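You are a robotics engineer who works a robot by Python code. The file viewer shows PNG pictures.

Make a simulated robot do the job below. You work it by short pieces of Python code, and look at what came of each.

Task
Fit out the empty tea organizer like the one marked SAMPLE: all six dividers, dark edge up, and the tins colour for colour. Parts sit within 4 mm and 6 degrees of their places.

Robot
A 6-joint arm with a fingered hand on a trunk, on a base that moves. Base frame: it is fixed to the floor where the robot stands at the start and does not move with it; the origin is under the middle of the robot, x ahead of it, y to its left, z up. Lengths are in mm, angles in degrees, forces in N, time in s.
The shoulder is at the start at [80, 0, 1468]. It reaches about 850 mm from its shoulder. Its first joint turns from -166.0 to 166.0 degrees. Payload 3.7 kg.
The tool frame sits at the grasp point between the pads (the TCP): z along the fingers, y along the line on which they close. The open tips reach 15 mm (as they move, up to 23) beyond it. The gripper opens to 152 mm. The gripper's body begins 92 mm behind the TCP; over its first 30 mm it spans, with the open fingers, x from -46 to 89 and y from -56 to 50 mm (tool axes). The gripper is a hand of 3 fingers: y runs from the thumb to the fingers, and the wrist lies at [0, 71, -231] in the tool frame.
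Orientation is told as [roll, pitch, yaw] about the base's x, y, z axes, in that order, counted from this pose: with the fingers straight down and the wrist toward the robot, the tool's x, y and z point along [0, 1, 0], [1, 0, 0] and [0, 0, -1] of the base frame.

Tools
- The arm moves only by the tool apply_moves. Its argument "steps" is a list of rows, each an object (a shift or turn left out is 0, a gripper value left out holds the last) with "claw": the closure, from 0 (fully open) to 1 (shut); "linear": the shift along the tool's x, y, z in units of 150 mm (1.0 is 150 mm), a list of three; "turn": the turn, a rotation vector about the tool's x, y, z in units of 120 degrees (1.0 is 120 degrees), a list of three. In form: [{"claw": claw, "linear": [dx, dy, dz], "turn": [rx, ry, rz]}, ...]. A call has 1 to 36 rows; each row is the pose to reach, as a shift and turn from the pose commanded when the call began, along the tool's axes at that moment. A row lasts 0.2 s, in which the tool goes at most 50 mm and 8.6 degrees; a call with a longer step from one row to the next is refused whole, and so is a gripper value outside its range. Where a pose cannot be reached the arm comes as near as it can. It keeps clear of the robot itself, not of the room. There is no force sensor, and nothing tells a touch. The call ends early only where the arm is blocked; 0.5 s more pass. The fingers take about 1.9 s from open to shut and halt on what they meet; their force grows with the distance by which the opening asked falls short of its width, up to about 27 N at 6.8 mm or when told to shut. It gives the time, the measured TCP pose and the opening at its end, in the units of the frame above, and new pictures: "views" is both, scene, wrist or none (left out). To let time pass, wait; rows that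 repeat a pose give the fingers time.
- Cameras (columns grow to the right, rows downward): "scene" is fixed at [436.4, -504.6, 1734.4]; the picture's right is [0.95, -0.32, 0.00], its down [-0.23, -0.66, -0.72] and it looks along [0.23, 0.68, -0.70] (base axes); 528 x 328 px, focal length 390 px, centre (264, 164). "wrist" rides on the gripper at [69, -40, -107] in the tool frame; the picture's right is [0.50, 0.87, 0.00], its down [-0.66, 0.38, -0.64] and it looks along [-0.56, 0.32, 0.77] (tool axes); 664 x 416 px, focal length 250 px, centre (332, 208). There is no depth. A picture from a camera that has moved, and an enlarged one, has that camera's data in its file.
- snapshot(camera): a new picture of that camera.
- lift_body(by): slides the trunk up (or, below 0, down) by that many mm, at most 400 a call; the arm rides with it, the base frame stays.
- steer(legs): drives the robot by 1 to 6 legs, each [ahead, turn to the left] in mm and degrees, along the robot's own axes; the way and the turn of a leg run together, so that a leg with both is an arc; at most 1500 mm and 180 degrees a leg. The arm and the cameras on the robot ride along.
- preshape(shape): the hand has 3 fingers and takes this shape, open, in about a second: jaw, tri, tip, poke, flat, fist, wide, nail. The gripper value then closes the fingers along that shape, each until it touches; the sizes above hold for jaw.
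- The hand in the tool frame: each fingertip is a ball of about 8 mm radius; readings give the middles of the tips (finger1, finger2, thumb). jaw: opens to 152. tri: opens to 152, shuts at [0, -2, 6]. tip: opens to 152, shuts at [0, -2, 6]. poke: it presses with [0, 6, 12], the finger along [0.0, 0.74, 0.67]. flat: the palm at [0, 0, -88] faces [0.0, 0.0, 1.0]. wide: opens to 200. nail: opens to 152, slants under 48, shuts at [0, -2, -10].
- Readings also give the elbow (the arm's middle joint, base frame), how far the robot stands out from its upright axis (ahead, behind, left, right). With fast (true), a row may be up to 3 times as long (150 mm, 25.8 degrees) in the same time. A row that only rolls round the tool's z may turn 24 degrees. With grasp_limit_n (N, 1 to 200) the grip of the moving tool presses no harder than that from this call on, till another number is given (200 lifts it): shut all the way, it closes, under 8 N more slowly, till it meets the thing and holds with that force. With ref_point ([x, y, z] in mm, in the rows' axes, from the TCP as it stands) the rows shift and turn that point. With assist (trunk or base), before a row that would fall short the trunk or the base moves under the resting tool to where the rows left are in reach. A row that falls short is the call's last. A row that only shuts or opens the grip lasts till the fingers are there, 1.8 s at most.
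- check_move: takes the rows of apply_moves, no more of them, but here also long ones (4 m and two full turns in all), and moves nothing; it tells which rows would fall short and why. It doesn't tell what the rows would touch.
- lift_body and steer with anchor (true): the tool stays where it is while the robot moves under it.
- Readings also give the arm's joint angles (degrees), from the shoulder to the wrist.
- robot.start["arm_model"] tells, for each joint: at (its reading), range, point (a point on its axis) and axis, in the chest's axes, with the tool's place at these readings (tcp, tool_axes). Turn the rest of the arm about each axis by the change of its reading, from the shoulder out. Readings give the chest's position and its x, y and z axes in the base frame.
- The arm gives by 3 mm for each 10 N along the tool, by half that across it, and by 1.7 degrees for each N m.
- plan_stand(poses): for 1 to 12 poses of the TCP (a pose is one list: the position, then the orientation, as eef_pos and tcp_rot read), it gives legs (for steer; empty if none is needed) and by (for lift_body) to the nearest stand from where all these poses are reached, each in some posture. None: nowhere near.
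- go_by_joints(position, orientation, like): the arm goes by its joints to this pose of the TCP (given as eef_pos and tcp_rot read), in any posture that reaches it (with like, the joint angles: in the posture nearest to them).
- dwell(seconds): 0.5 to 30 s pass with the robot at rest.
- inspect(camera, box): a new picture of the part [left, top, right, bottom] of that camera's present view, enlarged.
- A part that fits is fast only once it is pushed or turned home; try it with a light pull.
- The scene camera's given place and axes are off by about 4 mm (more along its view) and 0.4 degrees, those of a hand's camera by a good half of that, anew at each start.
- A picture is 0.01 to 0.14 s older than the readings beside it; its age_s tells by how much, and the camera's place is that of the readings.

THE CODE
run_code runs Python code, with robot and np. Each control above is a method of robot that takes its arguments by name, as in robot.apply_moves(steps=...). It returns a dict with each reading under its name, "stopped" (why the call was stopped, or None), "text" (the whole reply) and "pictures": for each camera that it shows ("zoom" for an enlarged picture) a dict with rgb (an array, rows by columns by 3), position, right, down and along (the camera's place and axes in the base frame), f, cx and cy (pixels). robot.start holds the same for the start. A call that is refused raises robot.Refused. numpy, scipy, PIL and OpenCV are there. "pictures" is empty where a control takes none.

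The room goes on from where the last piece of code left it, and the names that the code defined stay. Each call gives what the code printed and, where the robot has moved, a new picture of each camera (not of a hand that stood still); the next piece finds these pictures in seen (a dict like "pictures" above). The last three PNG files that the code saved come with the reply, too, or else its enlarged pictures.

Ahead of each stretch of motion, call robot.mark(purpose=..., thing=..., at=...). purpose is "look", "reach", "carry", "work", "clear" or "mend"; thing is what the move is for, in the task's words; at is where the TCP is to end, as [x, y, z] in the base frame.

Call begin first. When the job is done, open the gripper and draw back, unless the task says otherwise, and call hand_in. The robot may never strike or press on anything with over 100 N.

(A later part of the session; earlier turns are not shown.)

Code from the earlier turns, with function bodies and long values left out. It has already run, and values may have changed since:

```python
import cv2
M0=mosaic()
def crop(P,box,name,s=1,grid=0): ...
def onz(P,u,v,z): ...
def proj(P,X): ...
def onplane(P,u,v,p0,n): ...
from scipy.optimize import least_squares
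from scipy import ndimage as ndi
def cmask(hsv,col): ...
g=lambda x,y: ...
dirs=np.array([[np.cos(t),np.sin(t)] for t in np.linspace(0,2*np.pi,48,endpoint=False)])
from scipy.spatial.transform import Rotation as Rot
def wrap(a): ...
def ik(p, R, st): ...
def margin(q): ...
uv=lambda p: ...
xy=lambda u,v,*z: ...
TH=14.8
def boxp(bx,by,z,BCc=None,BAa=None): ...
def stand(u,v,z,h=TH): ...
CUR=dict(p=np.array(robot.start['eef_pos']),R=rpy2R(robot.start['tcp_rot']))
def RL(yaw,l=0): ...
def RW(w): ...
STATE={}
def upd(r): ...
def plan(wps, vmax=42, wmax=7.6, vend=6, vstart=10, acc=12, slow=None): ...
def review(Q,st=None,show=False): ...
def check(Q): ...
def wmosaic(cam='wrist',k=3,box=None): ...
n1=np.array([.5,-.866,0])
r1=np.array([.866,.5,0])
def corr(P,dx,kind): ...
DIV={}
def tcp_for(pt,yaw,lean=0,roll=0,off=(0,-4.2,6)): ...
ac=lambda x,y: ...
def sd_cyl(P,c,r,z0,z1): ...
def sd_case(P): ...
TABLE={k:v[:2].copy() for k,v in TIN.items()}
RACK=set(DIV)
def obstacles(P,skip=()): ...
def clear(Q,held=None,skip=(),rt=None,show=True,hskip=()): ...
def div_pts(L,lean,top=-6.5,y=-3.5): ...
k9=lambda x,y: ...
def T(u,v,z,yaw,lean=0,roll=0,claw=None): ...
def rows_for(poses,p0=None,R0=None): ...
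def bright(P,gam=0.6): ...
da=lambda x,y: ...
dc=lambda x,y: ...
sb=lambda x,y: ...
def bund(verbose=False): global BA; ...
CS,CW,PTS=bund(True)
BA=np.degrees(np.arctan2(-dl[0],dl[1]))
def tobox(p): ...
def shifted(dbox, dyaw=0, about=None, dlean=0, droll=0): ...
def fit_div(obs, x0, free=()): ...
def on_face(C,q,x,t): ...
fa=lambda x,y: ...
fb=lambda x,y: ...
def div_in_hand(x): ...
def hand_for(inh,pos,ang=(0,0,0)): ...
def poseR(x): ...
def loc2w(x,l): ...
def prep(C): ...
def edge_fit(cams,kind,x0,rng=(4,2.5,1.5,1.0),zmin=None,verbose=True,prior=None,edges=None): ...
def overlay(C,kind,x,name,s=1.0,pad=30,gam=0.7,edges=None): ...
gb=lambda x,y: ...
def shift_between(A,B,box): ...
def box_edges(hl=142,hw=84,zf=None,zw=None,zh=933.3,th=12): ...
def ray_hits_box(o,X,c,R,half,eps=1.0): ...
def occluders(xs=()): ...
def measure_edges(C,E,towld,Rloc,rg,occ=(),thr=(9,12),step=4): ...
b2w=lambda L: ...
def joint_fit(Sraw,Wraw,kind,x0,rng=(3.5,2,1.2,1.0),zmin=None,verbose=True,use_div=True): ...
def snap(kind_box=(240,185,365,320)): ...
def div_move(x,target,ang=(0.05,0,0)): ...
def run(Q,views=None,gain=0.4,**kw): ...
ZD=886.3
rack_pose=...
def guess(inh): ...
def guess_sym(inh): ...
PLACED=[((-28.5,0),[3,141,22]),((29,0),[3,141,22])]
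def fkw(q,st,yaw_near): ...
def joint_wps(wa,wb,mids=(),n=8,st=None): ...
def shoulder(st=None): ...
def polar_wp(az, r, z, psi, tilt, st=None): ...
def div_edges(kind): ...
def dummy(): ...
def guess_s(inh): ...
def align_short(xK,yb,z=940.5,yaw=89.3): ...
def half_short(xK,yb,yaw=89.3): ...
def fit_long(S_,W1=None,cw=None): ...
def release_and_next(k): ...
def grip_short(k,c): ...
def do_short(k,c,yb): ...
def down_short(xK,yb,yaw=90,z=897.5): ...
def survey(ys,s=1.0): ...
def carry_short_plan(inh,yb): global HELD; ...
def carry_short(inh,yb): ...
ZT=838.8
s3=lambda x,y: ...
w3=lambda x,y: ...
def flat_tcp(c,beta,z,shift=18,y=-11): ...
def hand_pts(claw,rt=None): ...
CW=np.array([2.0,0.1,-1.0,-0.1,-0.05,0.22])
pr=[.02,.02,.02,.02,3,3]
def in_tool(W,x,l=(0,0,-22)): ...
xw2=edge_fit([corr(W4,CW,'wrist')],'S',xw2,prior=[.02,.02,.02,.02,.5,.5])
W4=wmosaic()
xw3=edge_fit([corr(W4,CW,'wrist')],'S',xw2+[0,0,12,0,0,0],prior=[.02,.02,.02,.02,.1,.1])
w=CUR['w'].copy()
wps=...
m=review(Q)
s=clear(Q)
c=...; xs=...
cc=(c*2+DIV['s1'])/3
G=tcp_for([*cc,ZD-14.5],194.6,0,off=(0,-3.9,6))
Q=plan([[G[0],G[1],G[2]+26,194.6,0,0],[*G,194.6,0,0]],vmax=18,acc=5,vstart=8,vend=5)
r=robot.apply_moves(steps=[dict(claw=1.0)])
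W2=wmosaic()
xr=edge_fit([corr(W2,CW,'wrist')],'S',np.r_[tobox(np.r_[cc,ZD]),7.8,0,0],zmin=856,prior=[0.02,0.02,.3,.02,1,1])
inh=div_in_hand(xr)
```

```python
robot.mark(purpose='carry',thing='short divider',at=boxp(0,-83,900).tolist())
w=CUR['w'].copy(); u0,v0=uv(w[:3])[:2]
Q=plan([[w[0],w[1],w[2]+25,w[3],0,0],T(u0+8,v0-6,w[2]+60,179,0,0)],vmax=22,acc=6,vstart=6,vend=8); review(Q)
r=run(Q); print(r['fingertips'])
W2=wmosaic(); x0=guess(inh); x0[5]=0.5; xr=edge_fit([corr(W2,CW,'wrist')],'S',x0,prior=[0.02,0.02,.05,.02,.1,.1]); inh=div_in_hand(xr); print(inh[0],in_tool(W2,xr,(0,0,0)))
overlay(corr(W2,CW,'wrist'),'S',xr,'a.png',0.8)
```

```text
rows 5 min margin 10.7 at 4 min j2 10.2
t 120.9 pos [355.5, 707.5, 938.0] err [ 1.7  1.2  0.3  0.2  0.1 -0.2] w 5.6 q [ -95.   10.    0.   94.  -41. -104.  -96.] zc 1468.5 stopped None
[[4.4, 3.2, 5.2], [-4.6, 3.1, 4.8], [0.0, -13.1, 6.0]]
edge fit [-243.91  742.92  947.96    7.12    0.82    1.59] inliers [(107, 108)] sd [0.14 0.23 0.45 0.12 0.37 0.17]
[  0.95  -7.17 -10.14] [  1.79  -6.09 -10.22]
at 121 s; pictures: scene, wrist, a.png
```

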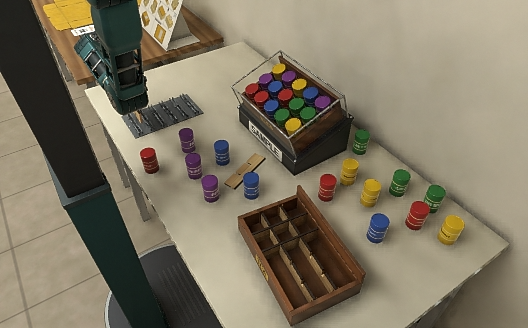

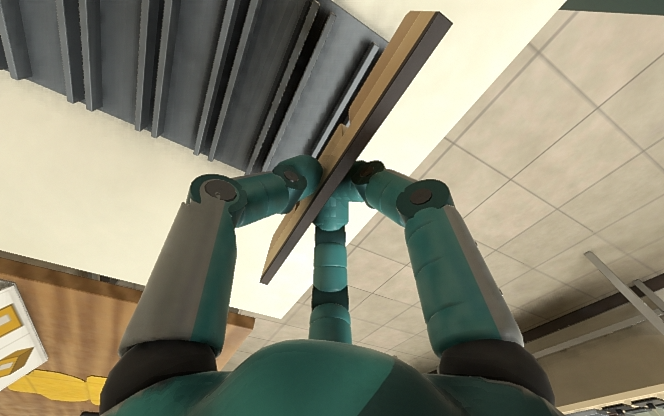

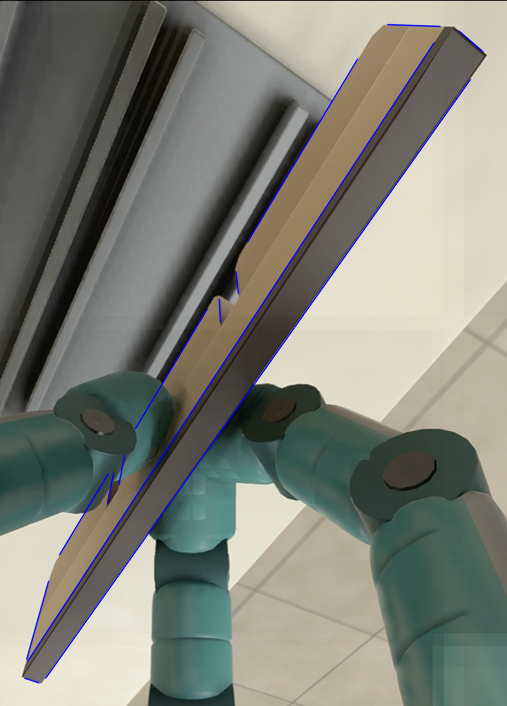

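```python
yb=-87.7; HELD=div_pts(166,0,top=-10,y=-5.5); u0,v0=uv(CUR['p'])[:2]; yw=BA+90+0.6
H=tcp_for(boxp(-4,yb+1.5,950),yw,0,off=(1.5,-6,-10)); uh,vh=uv(H)[:2]
wps=[T(u0+45,v0-70,960,176,0,-1),T(650,445,967,166,0,-3),T(710,320,967,150,0,-7),T(716,190,967,129,0,-7),T(690,20,967,103,0,-2),T(uh,vh+55,967,yw-TH+3,0,0),[H[0],H[1],H[2]+8,yw,0,1],[*H,yw,0,1]]
Q=plan(wps,vmax=36,wmax=6.5,vstart=8,vend=5,acc=8); m=review(Q); s=clear(Q,HELD)
assert check(Q) and m>0 and s[0][1][0]>4
r=run(Q,gain=0.7); print(r['fingertips'])
S_,W1=snap(); x0=guess_s(inh); print(x0); xK,cw=joint_fit(S_,W1,'S',x0,rng=(5,3,2,1.2,1))
overlay(corr(W1,cw,'wrist'),'S',xK,'b.png',0.6,pad=100)
assert np.abs(xK-x0).max()<5
xK[0]+=0.5
xK=align_short(xK,yb,yaw=90)
```

```text
rows 30 min margin 8.4 at 2 min j2 -13.2
clear: [('held-hiback', 6.0, 29), ('held-front', 9.2, 29), ('held-back', 9.9, 29), ('held-div0', 14.2, 29), ('held-div1', 14.2, 29), ('held-P1', 19.8, 5), ('held-B1', 20.4, 10)]
check: every row is in reach
t 127.4 pos [699.4, -82.2, 940.4] err [ 1.1 -0.9  0.4  0.3  0.1  0.1] w 5.6 q [  66.   29.    0.   66.  -23.  -60. -144.] zc 1468.5 stopped None
[[4.4, 3.2, 5.2], [-4.6, 3.1, 4.8], [0.0, -13.1, 6.0]]
[ -2.71 -87.87 950.55  90.85  -0.79  -0.44]
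div [ -2.17 -86.42 950.36  91.2   -0.67  -0.03] sd [0.12 0.12 0.24 0.06 0.16 0.11] 
   cam [ 1.51 -0.26 -1.15 -0.16 -0.01  0.21] [('S', 86, 89), ('W', 101, 102), ('W', 274, 278), ('W', 53, 56), ('W', 16, 19), ('W', 21, 23), ('W', 25, 27)]
t 128.4 pos [702.4, -82.7, 931.5] err [ 1.4  0.3  1.1 -0.1  0.2 -0.2] w 5.6 q [  65.   30.    0.   61.  -26.  -58. -140.] zc 1468.5 stopped None
div [ -0.12 -87.75 940.75  89.84   0.    -0.14] sd [0.12 0.13 0.27 0.07 0.18 0.12] 
   cam [ 1.99 -0.11 -1.65 -0.03  0.06  0.17] [('S', 80, 86), ('W', 95, 97), ('W', 242, 254), ('W', 58, 59), ('W', 26, 27), ('W', 22, 24), ('W', 25, 26)]
at 128 s; pictures: scene, wrist, b.png, a.png
```

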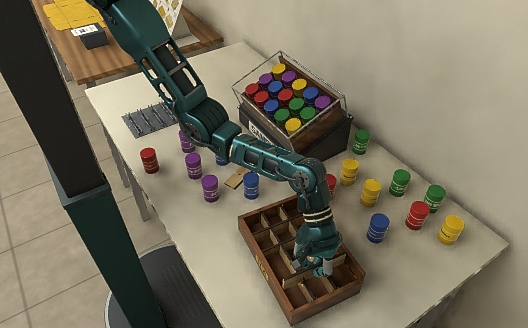

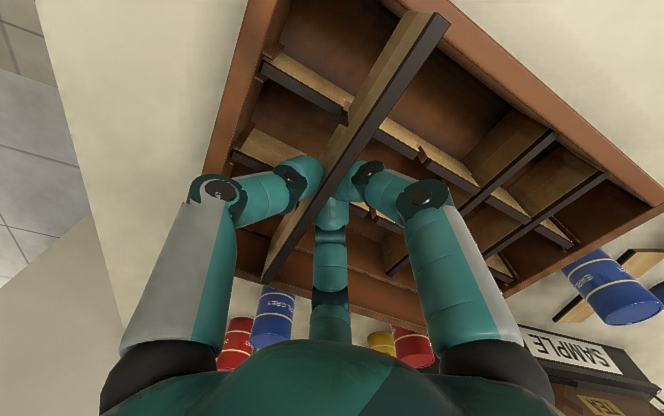

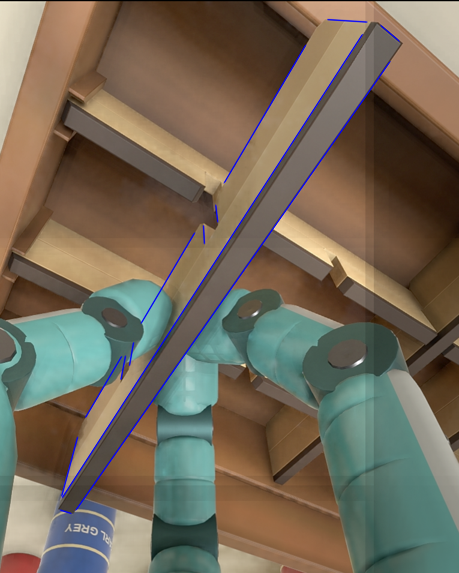

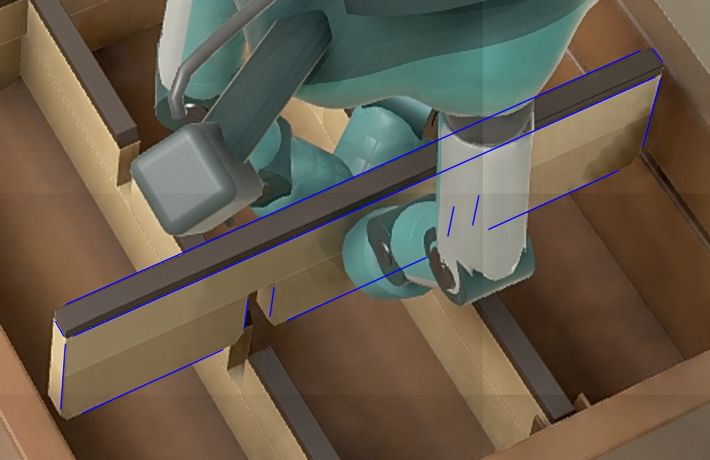

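```python
xK=down_short(xK,yb,z=904)
```

```text
t 130.0 pos [702.5, -83.0, 894.9] err [ 0.7 -0.2  0.8 -0.2  0.1 -0.2] w 5.6 q [  65.   32.    0.   50.  -29.  -50. -135.] zc 1468.4 stopped None
div [  0.18 -87.81 903.86  89.96   0.23   0.04] sd [0.13 0.11 0.24 0.07 0.16 0.13] 
   cam [ 2.32 -0.7  -1.37 -0.09  0.04  0.17] [('S', 71, 74), ('W', 78, 78), ('W', 185, 194), ('W', 49, 49), ('W', 20, 20), ('W', 23, 23), ('W', 26, 30)]
at 130 s; pictures: scene, wrist, a.png
```

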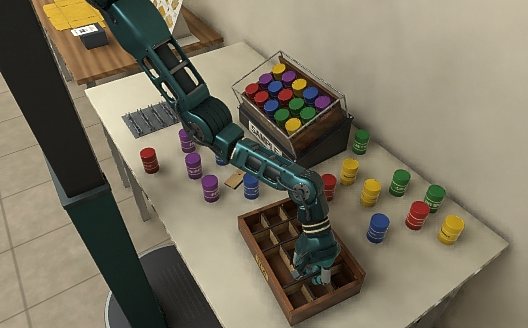

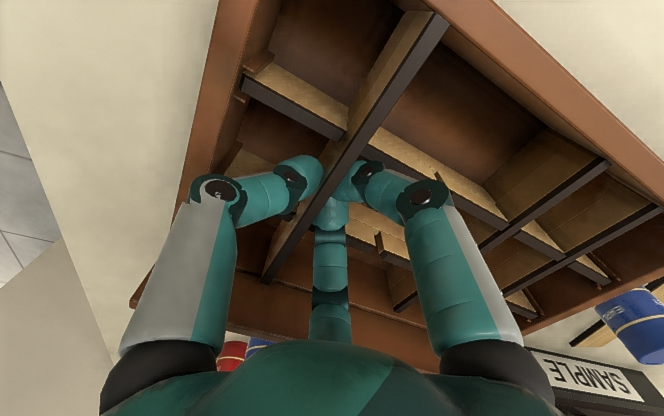

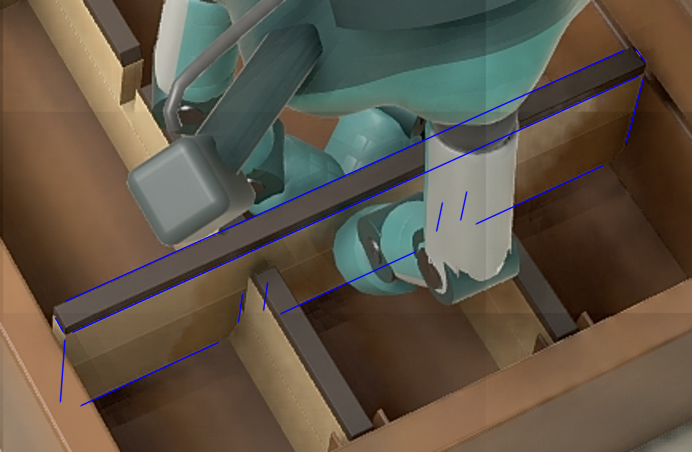

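```python
FC=loc2w(xs,[0,0,-22]); FB=wrap(xs[3]+BA-180); FB%=360; print(uv(FC),FB-TH)
def mg3(p,R,st):
    q=ik(p,R,st); m=margin(q)
    if q is None: return m
    lim=np.interp(abs(q[0]),[0,35,70],[-17,-18,-30])
    return min(m,(q[1]-lim)*2)
def pinch_pose(c,beta,pitch,zp,s=58,depth=16):
    R=RW([0,0,0,beta,0,-(90-pitch)]); nb=np.array([np.cos(np.radians(beta)),np.sin(np.radians(beta)),0]); lf=np.array([-nb[1],nb[0],0])
    return np.r_[c[:2],zp]+s*lf-(22-depth)*nb-R@np.array([0,-4.2,6]),R
res=[]
for us in(240,270,300,330):
  for vs in (237,150,80):
    for zc in(1468,1440,1410):
      st=stand(us-80,vs,zc,14.1)
      m0=min(mg3([*TABLE['P3'],z],RL(150),st) for z in(904,985)); m1=mg3([*FC[:2],855],RL(FB),st); m4=min(mg3(boxp(-58,-24,z),RL(97),st) for z in(890,950))
      for ve in (-40,0,40,80):
        for be in (30,45,60):
            c=xy(445,ve); m2=min(mg3([*c,z],RL(be+TH),st) for z in(855,890))
            for pt in (0,10):
                p,R=pinch_pose(c,be+TH,pt,ZT+3); m3=min(mg3(p,R,st),mg3(p-40*R[:,2],R,st),mg3(p+[0,0,40],R,st))
                res.append((min(m0,m1,m2,m3,m4),us,vs,zc,ve,be,pt,m0,m1,m2,m3,m4))
res=np.array(res); print(res[np.argsort(-res[:,0])[:8]].round(0)); r2=res[(res[:,2]==237)]; print(r2[np.argsort(-r2[:,0])[:6]].round(0)); r2=res[(res[:,3]==1468)]; print(r2[np.argsort(-r2[:,0])[:6]].round(0)); dummy()
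```

```text
[732.   170.78 841.8 ] 111.60299520741542
[[  10.  300.  237. 1468.   80.   45.   10.   17.   35.   10.   12.   14.]
 [   9.  240.  150. 1440.    0.   60.   10.   20.   14.    9.   10.   32.]
 [   9.  300.  237. 1440.   40.   45.   10.   18.   40.   10.    9.   26.]
 [   9.  300.  150. 1468.    0.   45.   10.   16.   32.    9.   13.   36.]
 [   8.  300.  150. 1440.  -40.   45.   10.   17.   33.    9.    8.   31.]
 [   8.  270.  237. 1440.   80.   60.   10.   20.   33.   12.    8.   13.]
 [   8.  330.  237. 1440.    0.   30.   10.    8.   38.    8.   10.   34.]
 [   8.  270.  237. 1440.   40.   45.   10.   20.   33.    8.   11.   13.]]
[[  10.  300.  237. 1468.   80.   45.   10.   17.   35.   10.   12.   14.]
 [   9.  300.  237. 1440.   40.   45.   10.   18.   40.   10.    9.   26.]
 [   8.  270.  237. 1440.   80.   60.   10.   20.   33.   12.    8.   13.]
 [   8.  330.  237. 1440.    0.   30.   10.    8.   38.    8.   10.   34.]
 [   8.  270.  237. 1440.   40.   45.   10.   20.   33.    8.   11.   13.]
 [   7.  330.  237. 1440.   40.   45.   10.    8.   38.   13.    7.   34.]]
[[  10.  300.  237. 1468.   80.   45.   10.   17.   35.   10.   12.   14.]
 [   9.  300.  150. 1468.    0.   45.   10.   16.   32.    9.   13.   36.]
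 [   7.  330.  237. 1468.   40.   30.   10.    7.   43.    9.   13.   25.]
 [   7.  270.  150. 1468.   40.   60.   10.   25.   19.    7.   13.   34.]
 [   6.  270.  150. 1468.    0.   45.   10.   25.   19.    6.   15.   34.]
 [   6.  300.  237. 1468.   40.   30.   10.   17.   35.    6.   16.   14.]]
at 130 s; pictures: a.png
```

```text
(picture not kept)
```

```python
w=CUR['w'].copy()
R0=np.array([np.r_[w[:2],w[2]+dz,w[3:],c_] for dz,c_ in((1.5,0.905),(7,0.885),(18,0.86),(36,0.8),(55,0.72),(66,0.65))])
robot.mark(purpose='clear',thing='short divider',at=[w[0],w[1],w[2]+66])
run(R0,gain=0.3)
PLACED.append(((0,-87.7),[83,3,22]))
robot.mark(purpose='mend',thing='purple tin in the way of the fallen divider',at=[*TABLE['P3'],904])
r=robot.steer(legs=[[-180,0]]); upd(r); print(r['text'])
sv_=survey([86.3,28.3,-87.7],0.9)
```

```text
t 131.7 pos [703.2, -81.9, 961.4] err [ 1.1  1.   1.  -0.  -0.1  0. ] w 50.3 q [  65.   29.    0.   69.  -24.  -64. -144.] zc 1468.4 stopped None
clock: 133.4
eef_pos: [530.6, -125.4, 960.6]
tcp_rot: [1.0, 1.2, 96.4]
gripper_width: 52.2
shape: jaw
fingertips: [[29.4, 16.6, 5.7], [-29.9, 16.9, 7.3], [0.3, -34.9, 6.8]]
joint angles: [64.8, 29.5, 0.0, 68.6, -24.0, -64.2, -143.5]
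elbow: [356.8, 154.4, 1190.5]
trunk travel left (down, up): [-829.0, 11.0]
robot x, y, heading: [153.3, 290.6, 14.1]
stands out: [338.0, 268.0, 304.0, 568.0]
chest position: [155.9, 288.8, 1467.0]
chest axes: [[0.9696, 0.2447, -0.0032], [-0.2447, 0.9696, 0.0002], [0.0032, 0.0006, 1.0]]
edge fit [-28.91  -0.38 892.57  -0.07  -0.22  -0.01] inliers [(119, 122)] sd [0.11 0.24 0.31 0.07 0.19 0.1 ]
edge fit [ 29.06  -0.44 892.58  -0.06  -0.02  -0.01] inliers [(118, 121)] sd [0.13 0.26 0.31 0.09 0.2  0.1 ]
edge fit [  0.38  86.46 892.61  90.08  -0.02  -0.  ] inliers [(66, 67)] sd [0.37 0.21 0.3  0.21 0.3  0.1 ]
edge fit [ -0.26  28.44 892.56  90.12   0.03  -0.  ] inliers [(74, 74)] sd [0.39 0.2  0.32 0.2  0.31 0.1 ]
edge fit [  0.38 -88.19 892.6   90.08  -0.03  -0.  ] inliers [(70, 70)] sd [0.35 0.15 0.3  0.15 0.3  0.1 ]
at 133 s; pictures: scene, wrist, a.png
```

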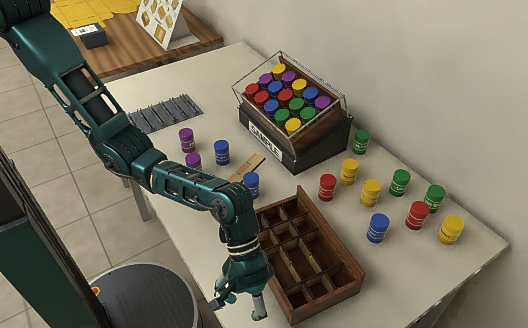

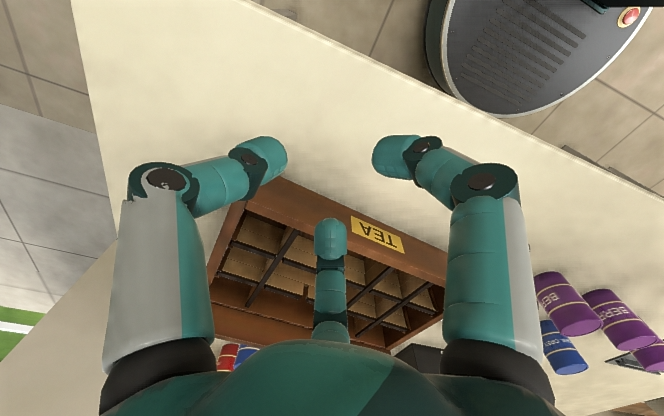

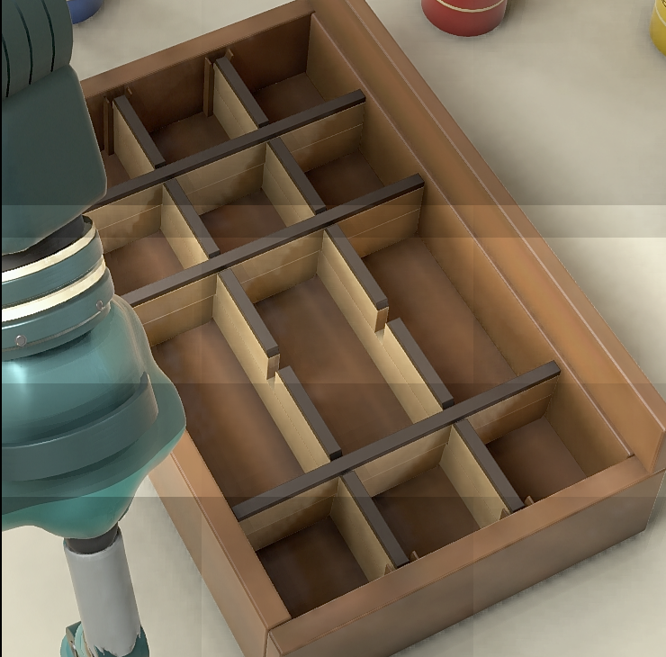

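```python
PLACEDX=[('L',np.array([-28.9,-0.4,892.6,-0.03,0,0])),('L',np.array([29.06,-0.44,892.6,-0.03,0,0])),('S',np.array([0.3,86.45,892.6,90.05,0,0])),('S',np.array([0.1,28.44,892.6,90.1,0,0])),('S',np.array([0.3,-88.1,892.6,90.05,0,0]))]
ZTT=ZT+73
c=TABLE['P3']; yw=125+TH; zg=ZTT-13+6
Q=plan([[*(c*0.8+CUR['p'][:2]*0.2),950,yw-8,0,0,0.58],[*c,zg+30,yw,0,0],[*c,zg,yw,0,0]],vstart=10,vend=5); m=review(Q); s=clear(Q)
assert check(Q) and m>0
r=run(Q,gain=0.7); print(r['fingertips'])
r=robot.apply_moves(steps=[dict(claw=1.0)],grasp_limit_n=12); CUR['claw']=1.0; print(r['gripper_width'],r['fingertips'],r['clock'])
W5=wmosaic(); crop(bright(W5,.85),(300,100,1700,1100),'a.png',0.9,100)
S5=wmosaic('scene',6,(170,130,260,215)); crop(S5,(1050,800,1500,1260),'b.png',2,50)
```

```text
rows 13 min margin 19.4 at 4 min j2 -8.3
clear: [('hand-P3', 7.9, 11), ('hand-P2', 38.4, 12), ('hand-front', 43.7, 8), ('hand-left', 43.7, 8), ('hand-B2', 47.1, 12), ('hand-table', 51.5, 12), ('hand-div2', 63.4, 6)]
check: every row is in reach
t 136.5 pos [531.7, 280.8, 906.3] err [-4.2 -0.7  1.5 -0.2 -0.1 -0.3] w 63.1 q [  10.   -8.    0.  108.  -28.  -72. -133.] zc 1468.6 stopped None
[[35.6, 20.3, 6.5], [-35.2, 20.1, 7.5], [0.2, -40.1, 6.3]]
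44.4 [[24.5, 14.5, 6.9], [-25.4, 14.3, 5.4], [-0.2, -30.9, 5.8]] 137.8
at 138 s; pictures: scene, wrist, a.png, b.png
```

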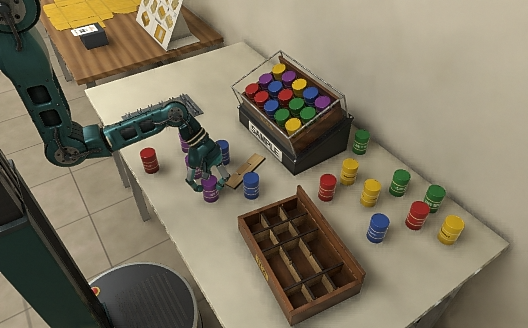

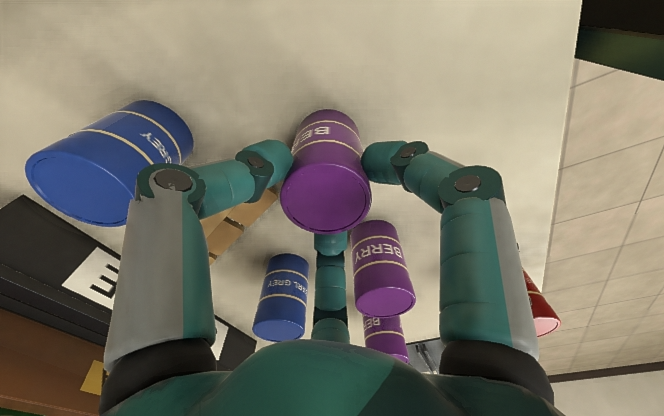

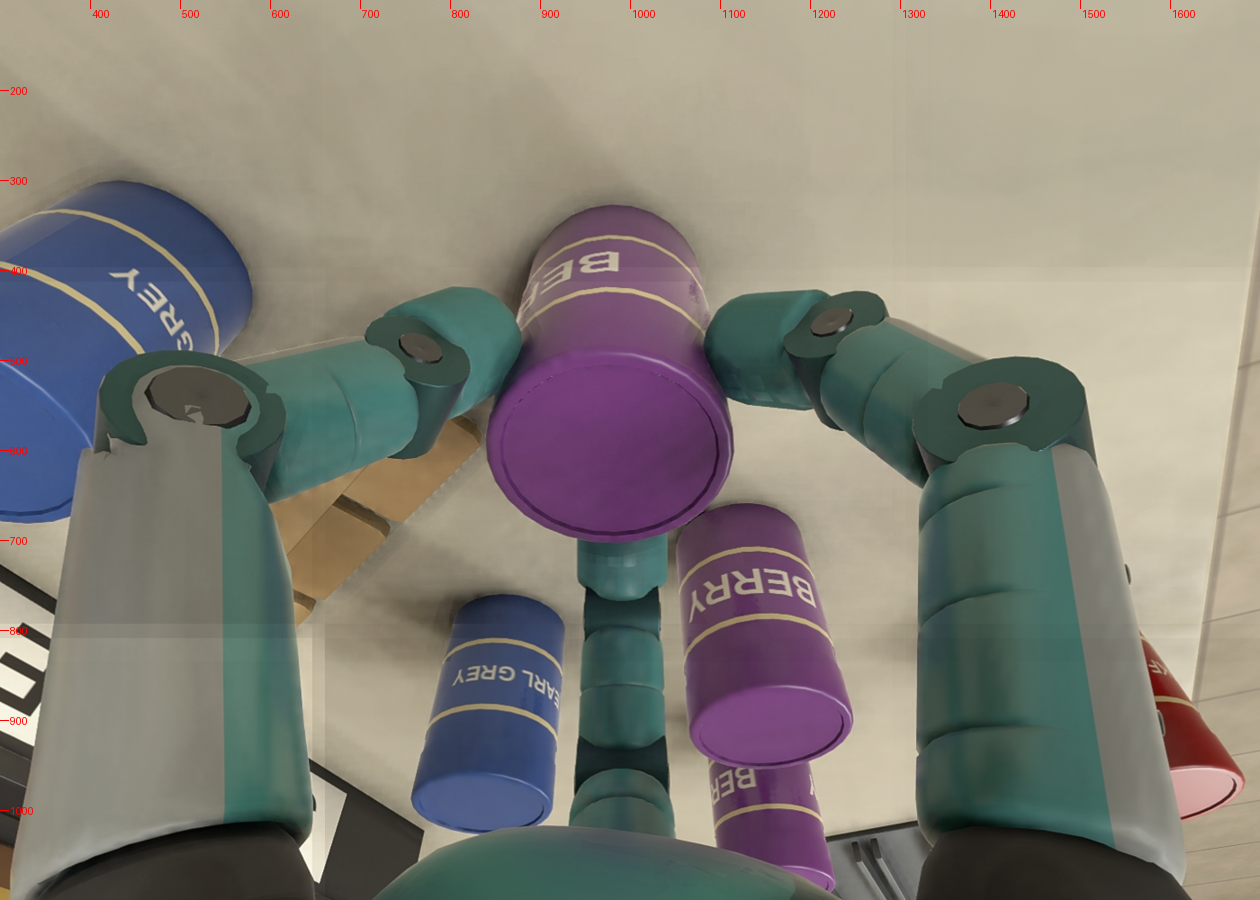

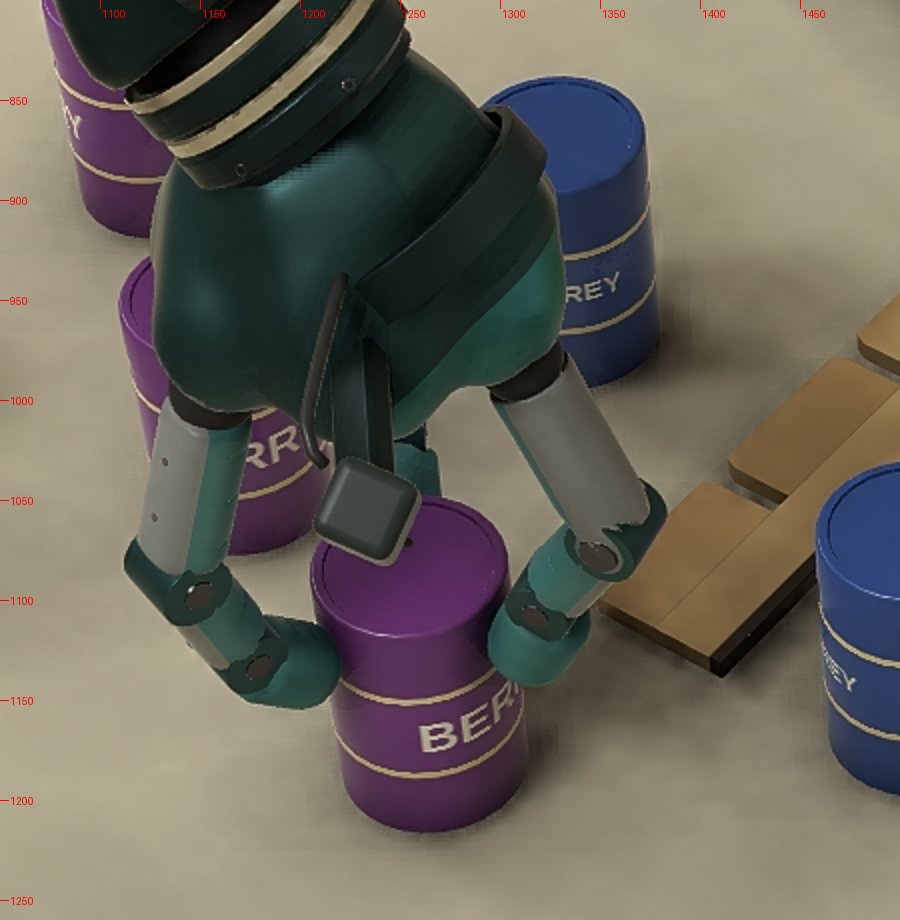

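```python
def nominal_cam(W):
    Rr=Rot.from_rotvec(np.radians(CW[3:])).as_matrix()
    return dict(W,position=np.array([69,-40,-107.])+CW[:3],right=Rr@np.array([.5,.866,0]),down=Rr@np.array([-.6629,.3827,-.6435]),along=Rr@np.array([-.5573,.3218,.7655]))
tt=np.linspace(0,2*np.pi,90,endpoint=False)
def cyl_pts(top,axis,r=23.0,h=73.0,grow=0):
    axis=np.asarray(axis,float)/np.linalg.norm(axis); e1=np.cross(axis,[1,0,0]); e1/=np.linalg.norm(e1); e2=np.cross(axis,e1); ring=np.outer(np.cos(tt),e1)+np.outer(np.sin(tt),e2)
    return np.concatenate([top+ring*(rr+grow)+axis*z for rr,z in((r-1,-grow),(r,1-grow),(r-0.3,h-1+grow),(r-1.3,h+grow))])
def tin_in_hand(W,col,x0=(0,0,-7,0,0),name=None):
    C=nominal_cam(W); hs=cv2.cvtColor(W['rgb'],cv2.COLOR_RGB2HSV).astype(int); M=cmask(hs,col); x=np.array(x0,float)
    ax=lambda x:[np.tan(np.radians(x[3])),np.tan(np.radians(x[4])),1]
    for gr in (5,2.5,1.2):
        hull=cv2.convexHull(proj(C,cyl_pts(x[:3],ax(x),grow=gr)).astype(np.float32)).astype(np.int32); roi=np.zeros(M.shape,np.uint8); cv2.fillConvexPoly(roi,hull,1)
        m=ndi.binary_opening(M&(roi>0),iterations=1); yy,xx=np.nonzero(m)
        if len(xx)<500: print('no tin seen'); return None
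        sup=(np.c_[xx+.5,yy+.5]@dirs.T).max(0)+0.3
        f=least_squares(lambda y:np.r_[(proj(C,cyl_pts(y[:3],ax(y)))@dirs.T).max(0)-sup,(y[3:]-np.array(x0)[3:])*0.25],x,loss='cauchy',f_scale=1.5); x=f.x
    print('tin in hand',x,'med res',np.median(np.abs(f.fun)).round(2))
    if name:
        im=W['rgb'].copy(); cv2.polylines(im,[cv2.convexHull(proj(C,cyl_pts(x[:3],ax(x))).astype(np.float32)).astype(np.int32)],True,(0,255,255),1); crop(dict(rgb=im),(700,200,1300,800),name,0.8)
    return x
th=tin_in_hand(W5,'P',name='a.png')
Tc=nominal_cam(W5); k8=lambda x,y:(300+x/.9,100+y/.9)
print('thumb',[onplane(Tc,*k8(*q),np.array([o_,0,0]),np.array([1.,0,0]))[1:] for q,o_ in[((198,395),11.5),((420,347),9.5)]],'f1',[(lambda X:np.array([X@r1,X[2]]))(onplane(Tc,*k8(*q),n1*o_,n1)) for q,o_ in[((993,405),11.5),((832,319),9.5)]])
HT=cyl_pts(np.array([0,0,-7.]),[0,0,1])[::3]
tgt=xy(735,350); p0=CUR['p']; yw=CUR['w'][3]; y2=150+TH; del TABLE['P3']
Q=plan([[p0[0],p0[1],p0[2]+45,yw,0,0],T(610,165,992,130,0,0),T(715,325,992,147,0,0),[*tgt,950,y2,0,0],[*tgt,p0[2]-0.5,y2,0,0]],vstart=8,vend=4,vmax=38,acc=9); m=review(Q); s=clear(Q,HT,rt=30); check(Q)
```

```text
tin in hand [  0.86  -3.17 -10.69  -0.38   0.7 ] med res 0.68
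thumb [array([-60.25, -45.59]), array([-41.43, -15.64])] f1 [array([ 55.6 , -44.74]), array([44.43, -9.89])]
rows 14 min margin 25.1 at 3 min j2 -7.8
clear: [('held-table', 0.5, 13), ('held-B1', 14.2, 6), ('hand-case', 19.0, 12), ('held-P2', 22.0, 5), ('hand-B1', 42.8, 13), ('hand-P2', 43.6, 0), ('hand-P1', 50.3, 13)]
check: every row is in reach
at 138 s; pictures: scene, wrist, a.png
```

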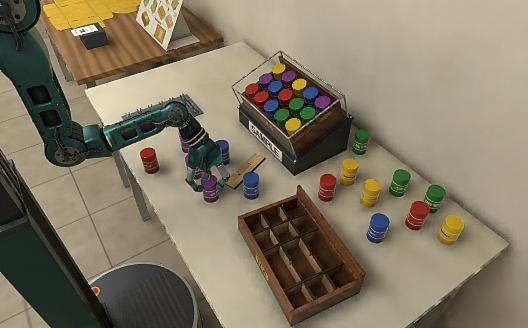

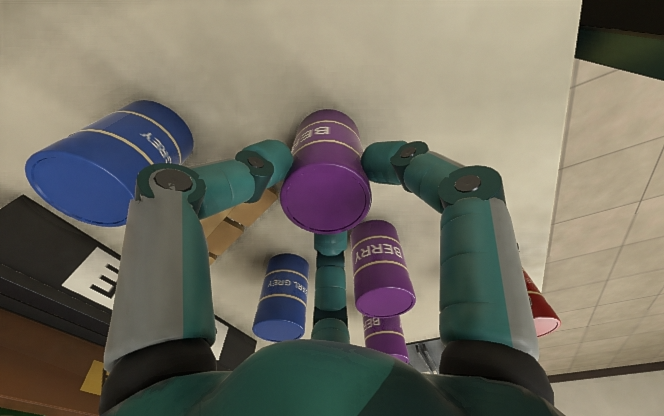

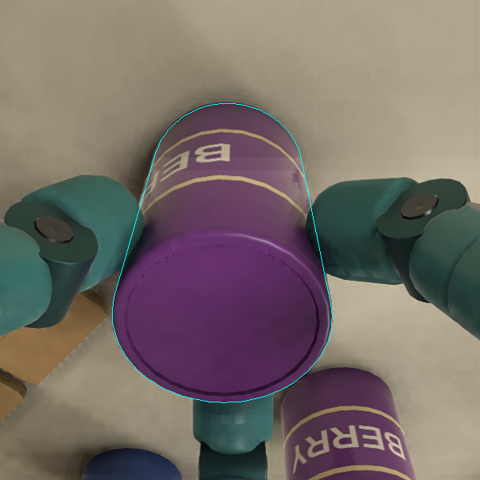

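```python
robot.mark(purpose='mend',thing='purple tin in the way of the fallen divider',at=[*tgt,p0[2]])
r=run(Q,gain=0.5); print(r['fingertips'])
W5=wmosaic(); th=tin_in_hand(W5,'P',x0=th,name='a.png')
assert th is not None and 38<r['gripper_width']<50
r=robot.apply_moves(steps=[dict(claw=0.57)]); CUR['claw']=0.57; TABLE['P3']=tgt.copy()
Gc=flat_tcp(FC,FB,880,shift=0,y=-10); w=CUR['w'].copy()
Q=plan([[w[0],w[1],w[2]+30,w[3],0,0],T(738,260,946,132,0,0,0.52),[Gc[0],Gc[1],920,FB,0,0,0.5],[*Gc,FB,0,0,0.5]],vstart=10,vend=6); m=review(Q); s=clear(Q)
assert check(Q) and m>0 and s[0][1][0]>4
robot.mark(purpose='mend',thing='fallen short divider',at=[Gc[0],Gc[1],856])
r=run(Q,gain=0.6)
W4=wmosaic(); xw=edge_fit([corr(W4,CW,'wrist')],'S',xs,prior=pr); print(in_tool(W4,xw)); overlay(corr(W4,CW,'wrist'),'S',xw,'b.png',0.7,pad=200)
```

```text
t 141.1 pos [619.8, 527.9, 906.8] err [-1.4  1.8  1.5  0.2  0.2  0.3] w 44.4 q [ -22.   18.    0.   76.  -33.  -70. -124.] zc 1468.6 stopped None
[[24.5, 14.5, 6.9], [-25.4, 14.3, 5.4], [-0.2, -30.9, 5.8]]
tin in hand [  1.47  -3.6  -10.12  -3.8    1.84] med res 0.84
rows 10 min margin 31.3 at 6 min j2 17.2
clear: [('hand-P3', 7.8, 0), ('hand-B1', 17.2, 5), ('hand-case', 19.1, 0), ('hand-table', 26.7, 9), ('hand-B2', 39.4, 9), ('hand-P1', 47.0, 0), ('hand-P2', 66.1, 9)]
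check: every row is in reach
t 144.8 pos [657.8, 358.4, 880.0] err [-0.4 -1.7  0.   0.2 -0.1 -0.1] w 74.2 q [  -2.   18.    0.   69.  -38.  -75. -105.] zc 1468.6 stopped None
edge fit [ 25.47 335.87 840.64 -60.51   0.    90.01] inliers [(103, 103)] sd [0.1  0.08 0.3  0.05 0.1  0.1 ]
[-1.47 -8.87 37.23]
at 145 s; pictures: scene, wrist, a.png, b.png
```

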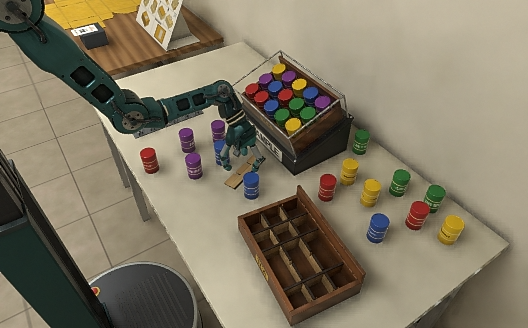

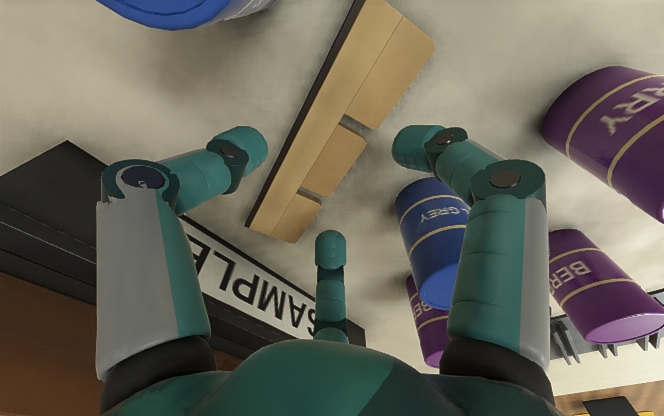

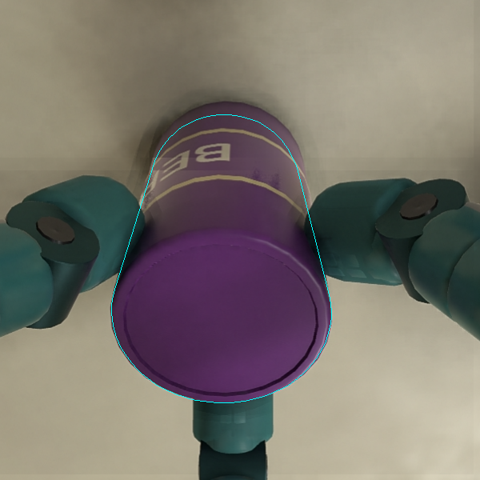

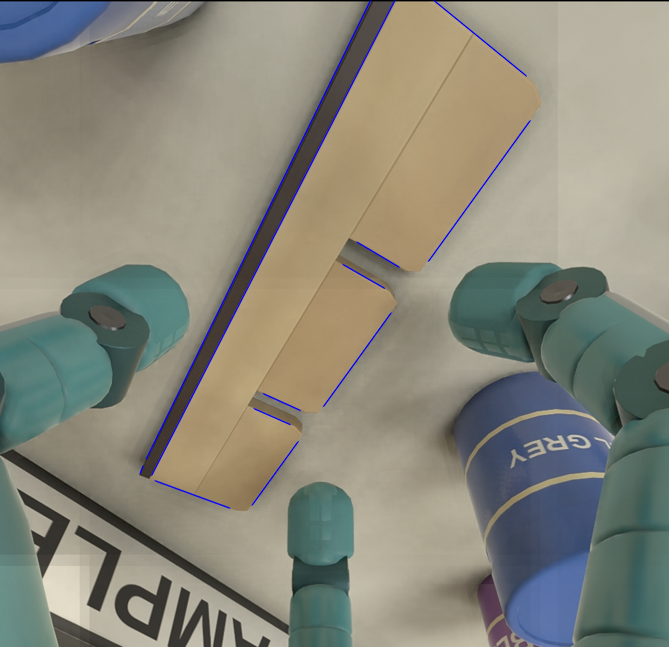

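```python
R=CUR['R']; p=CUR['p']+R@np.array([-1.4,0.6,0])-[0,0,23.2]; yw=xw[3]+BA+180
Q=plan([[*p,yw,0,0]],vmax=12,acc=4,vstart=6,vend=3); r=run(Q,gain=0)
r=robot.apply_moves(steps=[dict(claw=0.625)],grasp_limit_n=8); CUR['claw']=0.625; print(r['gripper_width'],r['fingertips'],r['clock'],r['eef_pos'])
W4=wmosaic(); xw=edge_fit([corr(W4,CW,'wrist')],'S',xw,prior=pr); print(in_tool(W4,xw)); overlay(corr(W4,CW,'wrist'),'S',xw,'a.png',0.7,pad=200)
HF=np.array([[x,-9.5+y,z] for x in np.linspace(-83,83,18) for y in(-22,0,22) for z in(10.5,14)])
def drag_wp(u,v,b,z): return [*flat_tcp(xy(u,v),b+TH,z,0,-9.5),b+TH,0,0]
z0=CUR['p'][2]
DW=[drag_wp(672,168,104,z0),drag_wp(610,148,88,z0),drag_wp(530,112,62,z0),drag_wp(475,90,48,z0),drag_wp(447,80,45,z0)]
Q=plan(DW,vmax=20,wmax=4,acc=5,vstart=5,vend=4); review(Q); clear(Q,HF,skip=('table',)); check(Q)
S5=wmosaic('scene',6,(120,150,240,300)); Sc=corr(S5,CS,'scene'); Mc=corr(M0,CS,'scene')
print([uv(onz(Mc,*q,ZT)) for q in [(508,540),g(478,980),(480+528,480+898)]]); crop(M0,(900,1200,1400,1968),'b.png',1.3,50)
```

```text
t 145.9 pos [659.1, 362.3, 857.3] err [ 0.4  1.9  0.5 -0.2  0.  -0.1] w 74.2 q [  -2.   20.    0.   62.  -40.  -71. -100.] zc 1468.6 stopped None
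50.6 [[26.4, 15.2, 3.6], [-25.2, 13.9, 4.5], [-0.2, -31.3, 5.5]] 147.2 [659.1, 362.5, 857.7]
edge fit [ 24.9  338.33 841.6  -61.35   0.02  90.02] inliers [(84, 85)] sd [0.11 0.09 0.27 0.05 0.11 0.1 ]
[ 0.94 -7.94 15.58]
rows 21 min margin 12.2 at 17 min j2 -11.5
clear: [('hand-B1', 7.3, 3), ('hand-B2', 12.7, 3), ('held-B2', 15.9, 9), ('hand-P2', 23.2, 5), ('held-case', 31.8, 0), ('held-B1', 32.5, 3), ('hand-case', 46.4, 0)]
check: every row is in reach
[array([432.24, 934.83, 838.8 ]), array([ 426.78, -231.23,  838.8 ]), array([429.98,  96.05, 838.8 ])]
at 147 s; pictures: scene, wrist, a.png, b.png
```

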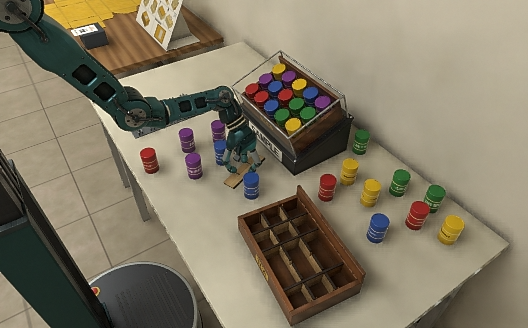

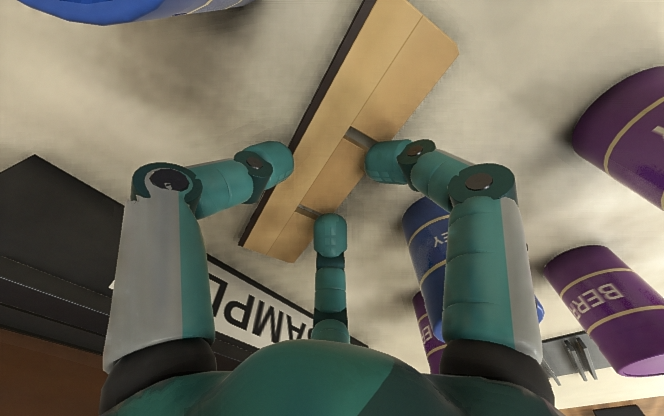

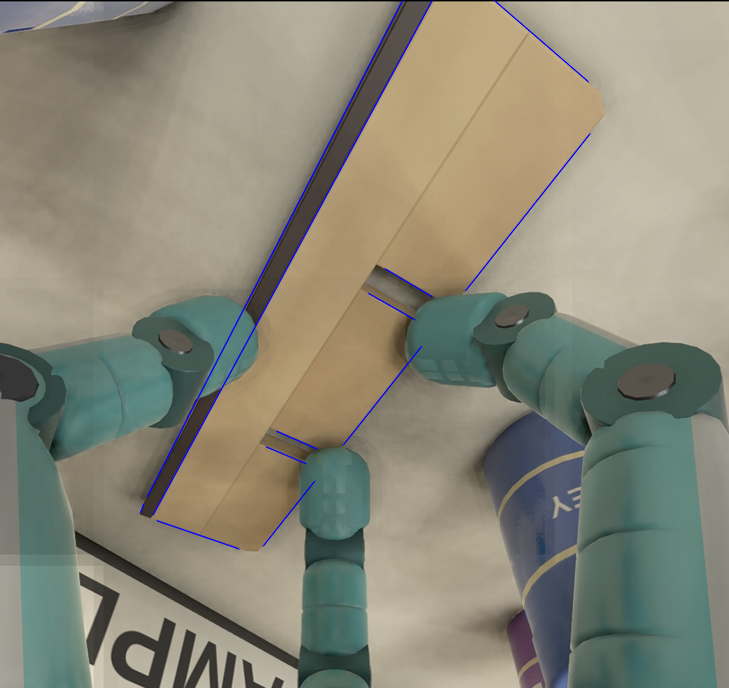

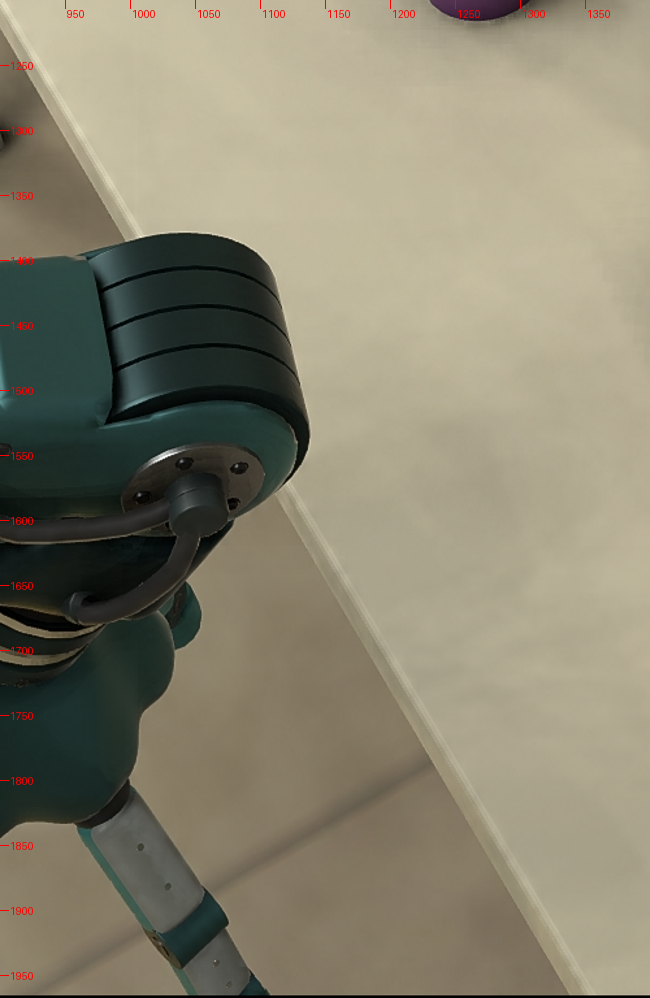

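```python
def drag_wp(u,v,b,z): return [*flat_tcp(xy(u,v),b+TH,z,0.9,-8),b+TH,0,0]
z0=CUR['p'][2]-0.3
robot.mark(purpose='mend',thing='fallen short divider',at=drag_wp(447,80,45,z0)[:3])
Q=plan([drag_wp(680,166,106,z0)],vmax=15,wmax=3,acc=4,vstart=4,vend=5); clear(Q,HF,skip=('table',))
r=run(Q,gain=0); print(r['fingertips'])
def flat_guess(): 
    R=CUR['R']; return np.r_[tobox(CUR['p']+R@np.array([0.9,-30,15.5]))[:2],841.5,wrap(CUR['w'][3]+180-BA),0,90]
W4=wmosaic(); xw=edge_fit([corr(W4,CW,'wrist')],'S',flat_guess(),rng=(6,4,2,1,1),prior=pr); print(in_tool(W4,xw)); overlay(corr(W4,CW,'wrist'),'S',xw,'a.png',0.6,pad=200)
```

```text
clear: [('hand-B2', 8.6, 5), ('hand-B1', 12.1, 5), ('held-B2', 29.5, 0), ('held-case', 31.0, 0), ('hand-P2', 35.4, 5), ('held-B1', 36.7, 5), ('hand-case', 45.6, 0)]
t 148.8 pos [614.6, 342.5, 856.5] err [ 2.9  1.  -0.   0.  -0.7  0.3] w 49.1 q [ -1.  11.   0.  75. -40. -77. -99.] zc 1468.7 stopped None
[[28.4, 16.0, 6.0], [-27.9, 15.8, 6.2], [-0.1, -33.6, 6.5]]
edge fit [-23.18 325.34 841.98 -64.18   0.02  90.01] inliers [(97, 97)] sd [0.11 0.08 0.22 0.05 0.1  0.1 ]
[-1.43 -7.61 15.33]
at 149 s; pictures: scene, wrist, a.png
```

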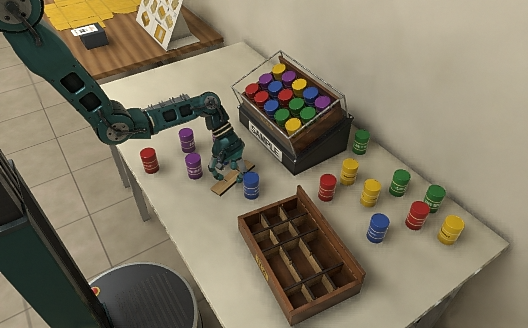

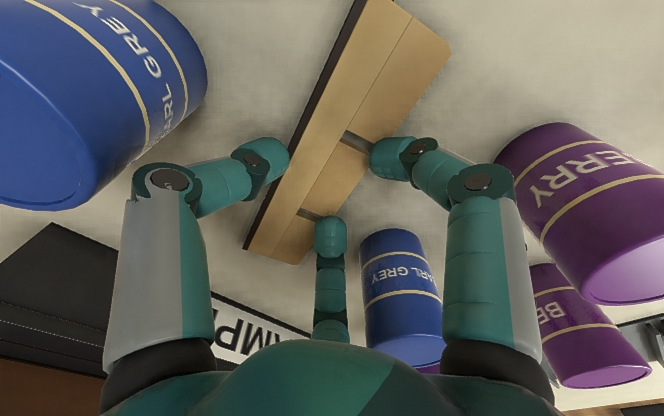

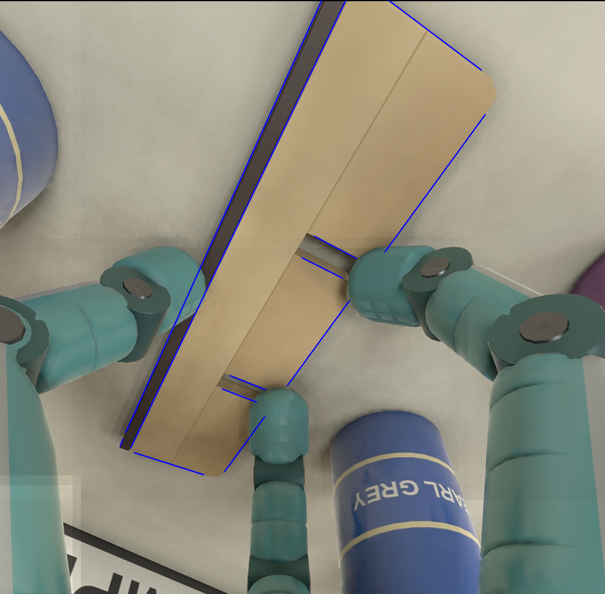

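```python
z0=CUR['p'][2]-1.3
def drag_wp(u,v,b,z): return [*flat_tcp(xy(u,v),b+TH,z,0,-8),b+TH,0,0]
Q=plan([drag_wp(660,163,103,z0),drag_wp(605,146,87,z0),drag_wp(520,110,60,z0)],vmax=20,wmax=4,acc=5,vstart=5,vend=6); review(Q); clear(Q,HF,skip=('table',))
r=run(Q,gain=0); print(r['fingertips'])
W4=wmosaic(); xw=edge_fit([corr(W4,CW,'wrist')],'S',flat_guess(),rng=(6,4,2,1,1),prior=pr); print(in_tool(W4,xw),uv(loc2w(xw,[0,0,-22])),wrap(xw[3]+BA+180-TH)); overlay(corr(W4,CW,'wrist'),'S',xw,'a.png',0.6,pad=300)
```

```text
rows 14 min margin 14.9 at 13 min j2 -4.9
clear: [('hand-B2', 8.4, 0), ('hand-B1', 10.5, 1), ('held-B2', 15.7, 6), ('hand-P2', 28.2, 2), ('held-B1', 36.2, 0), ('held-P2', 52.8, 3), ('held-front', 61.9, 13)]
t 152.1 pos [477.7, 247.0, 857.1] err [ 1.   0.1  1.9  0.2 -0.6 -0.2] w 48.9 q [  12.   -5.    0.   95.  -39. -100.  -76.] zc 1468.6 stopped None
[[28.4, 16.0, 6.0], [-27.9, 15.8, 6.2], [-0.1, -33.6, 6.5]]
edge fit [-190.97  244.52  840.38 -109.93    0.06   90.  ] inliers [(97, 97)] sd [0.13 0.06 0.28 0.05 0.19 0.1 ]
[-1.74 -7.46 15.12] [523.47 110.28 840.38] 62.0399434519432
at 152 s; pictures: scene, wrist, a.png
```

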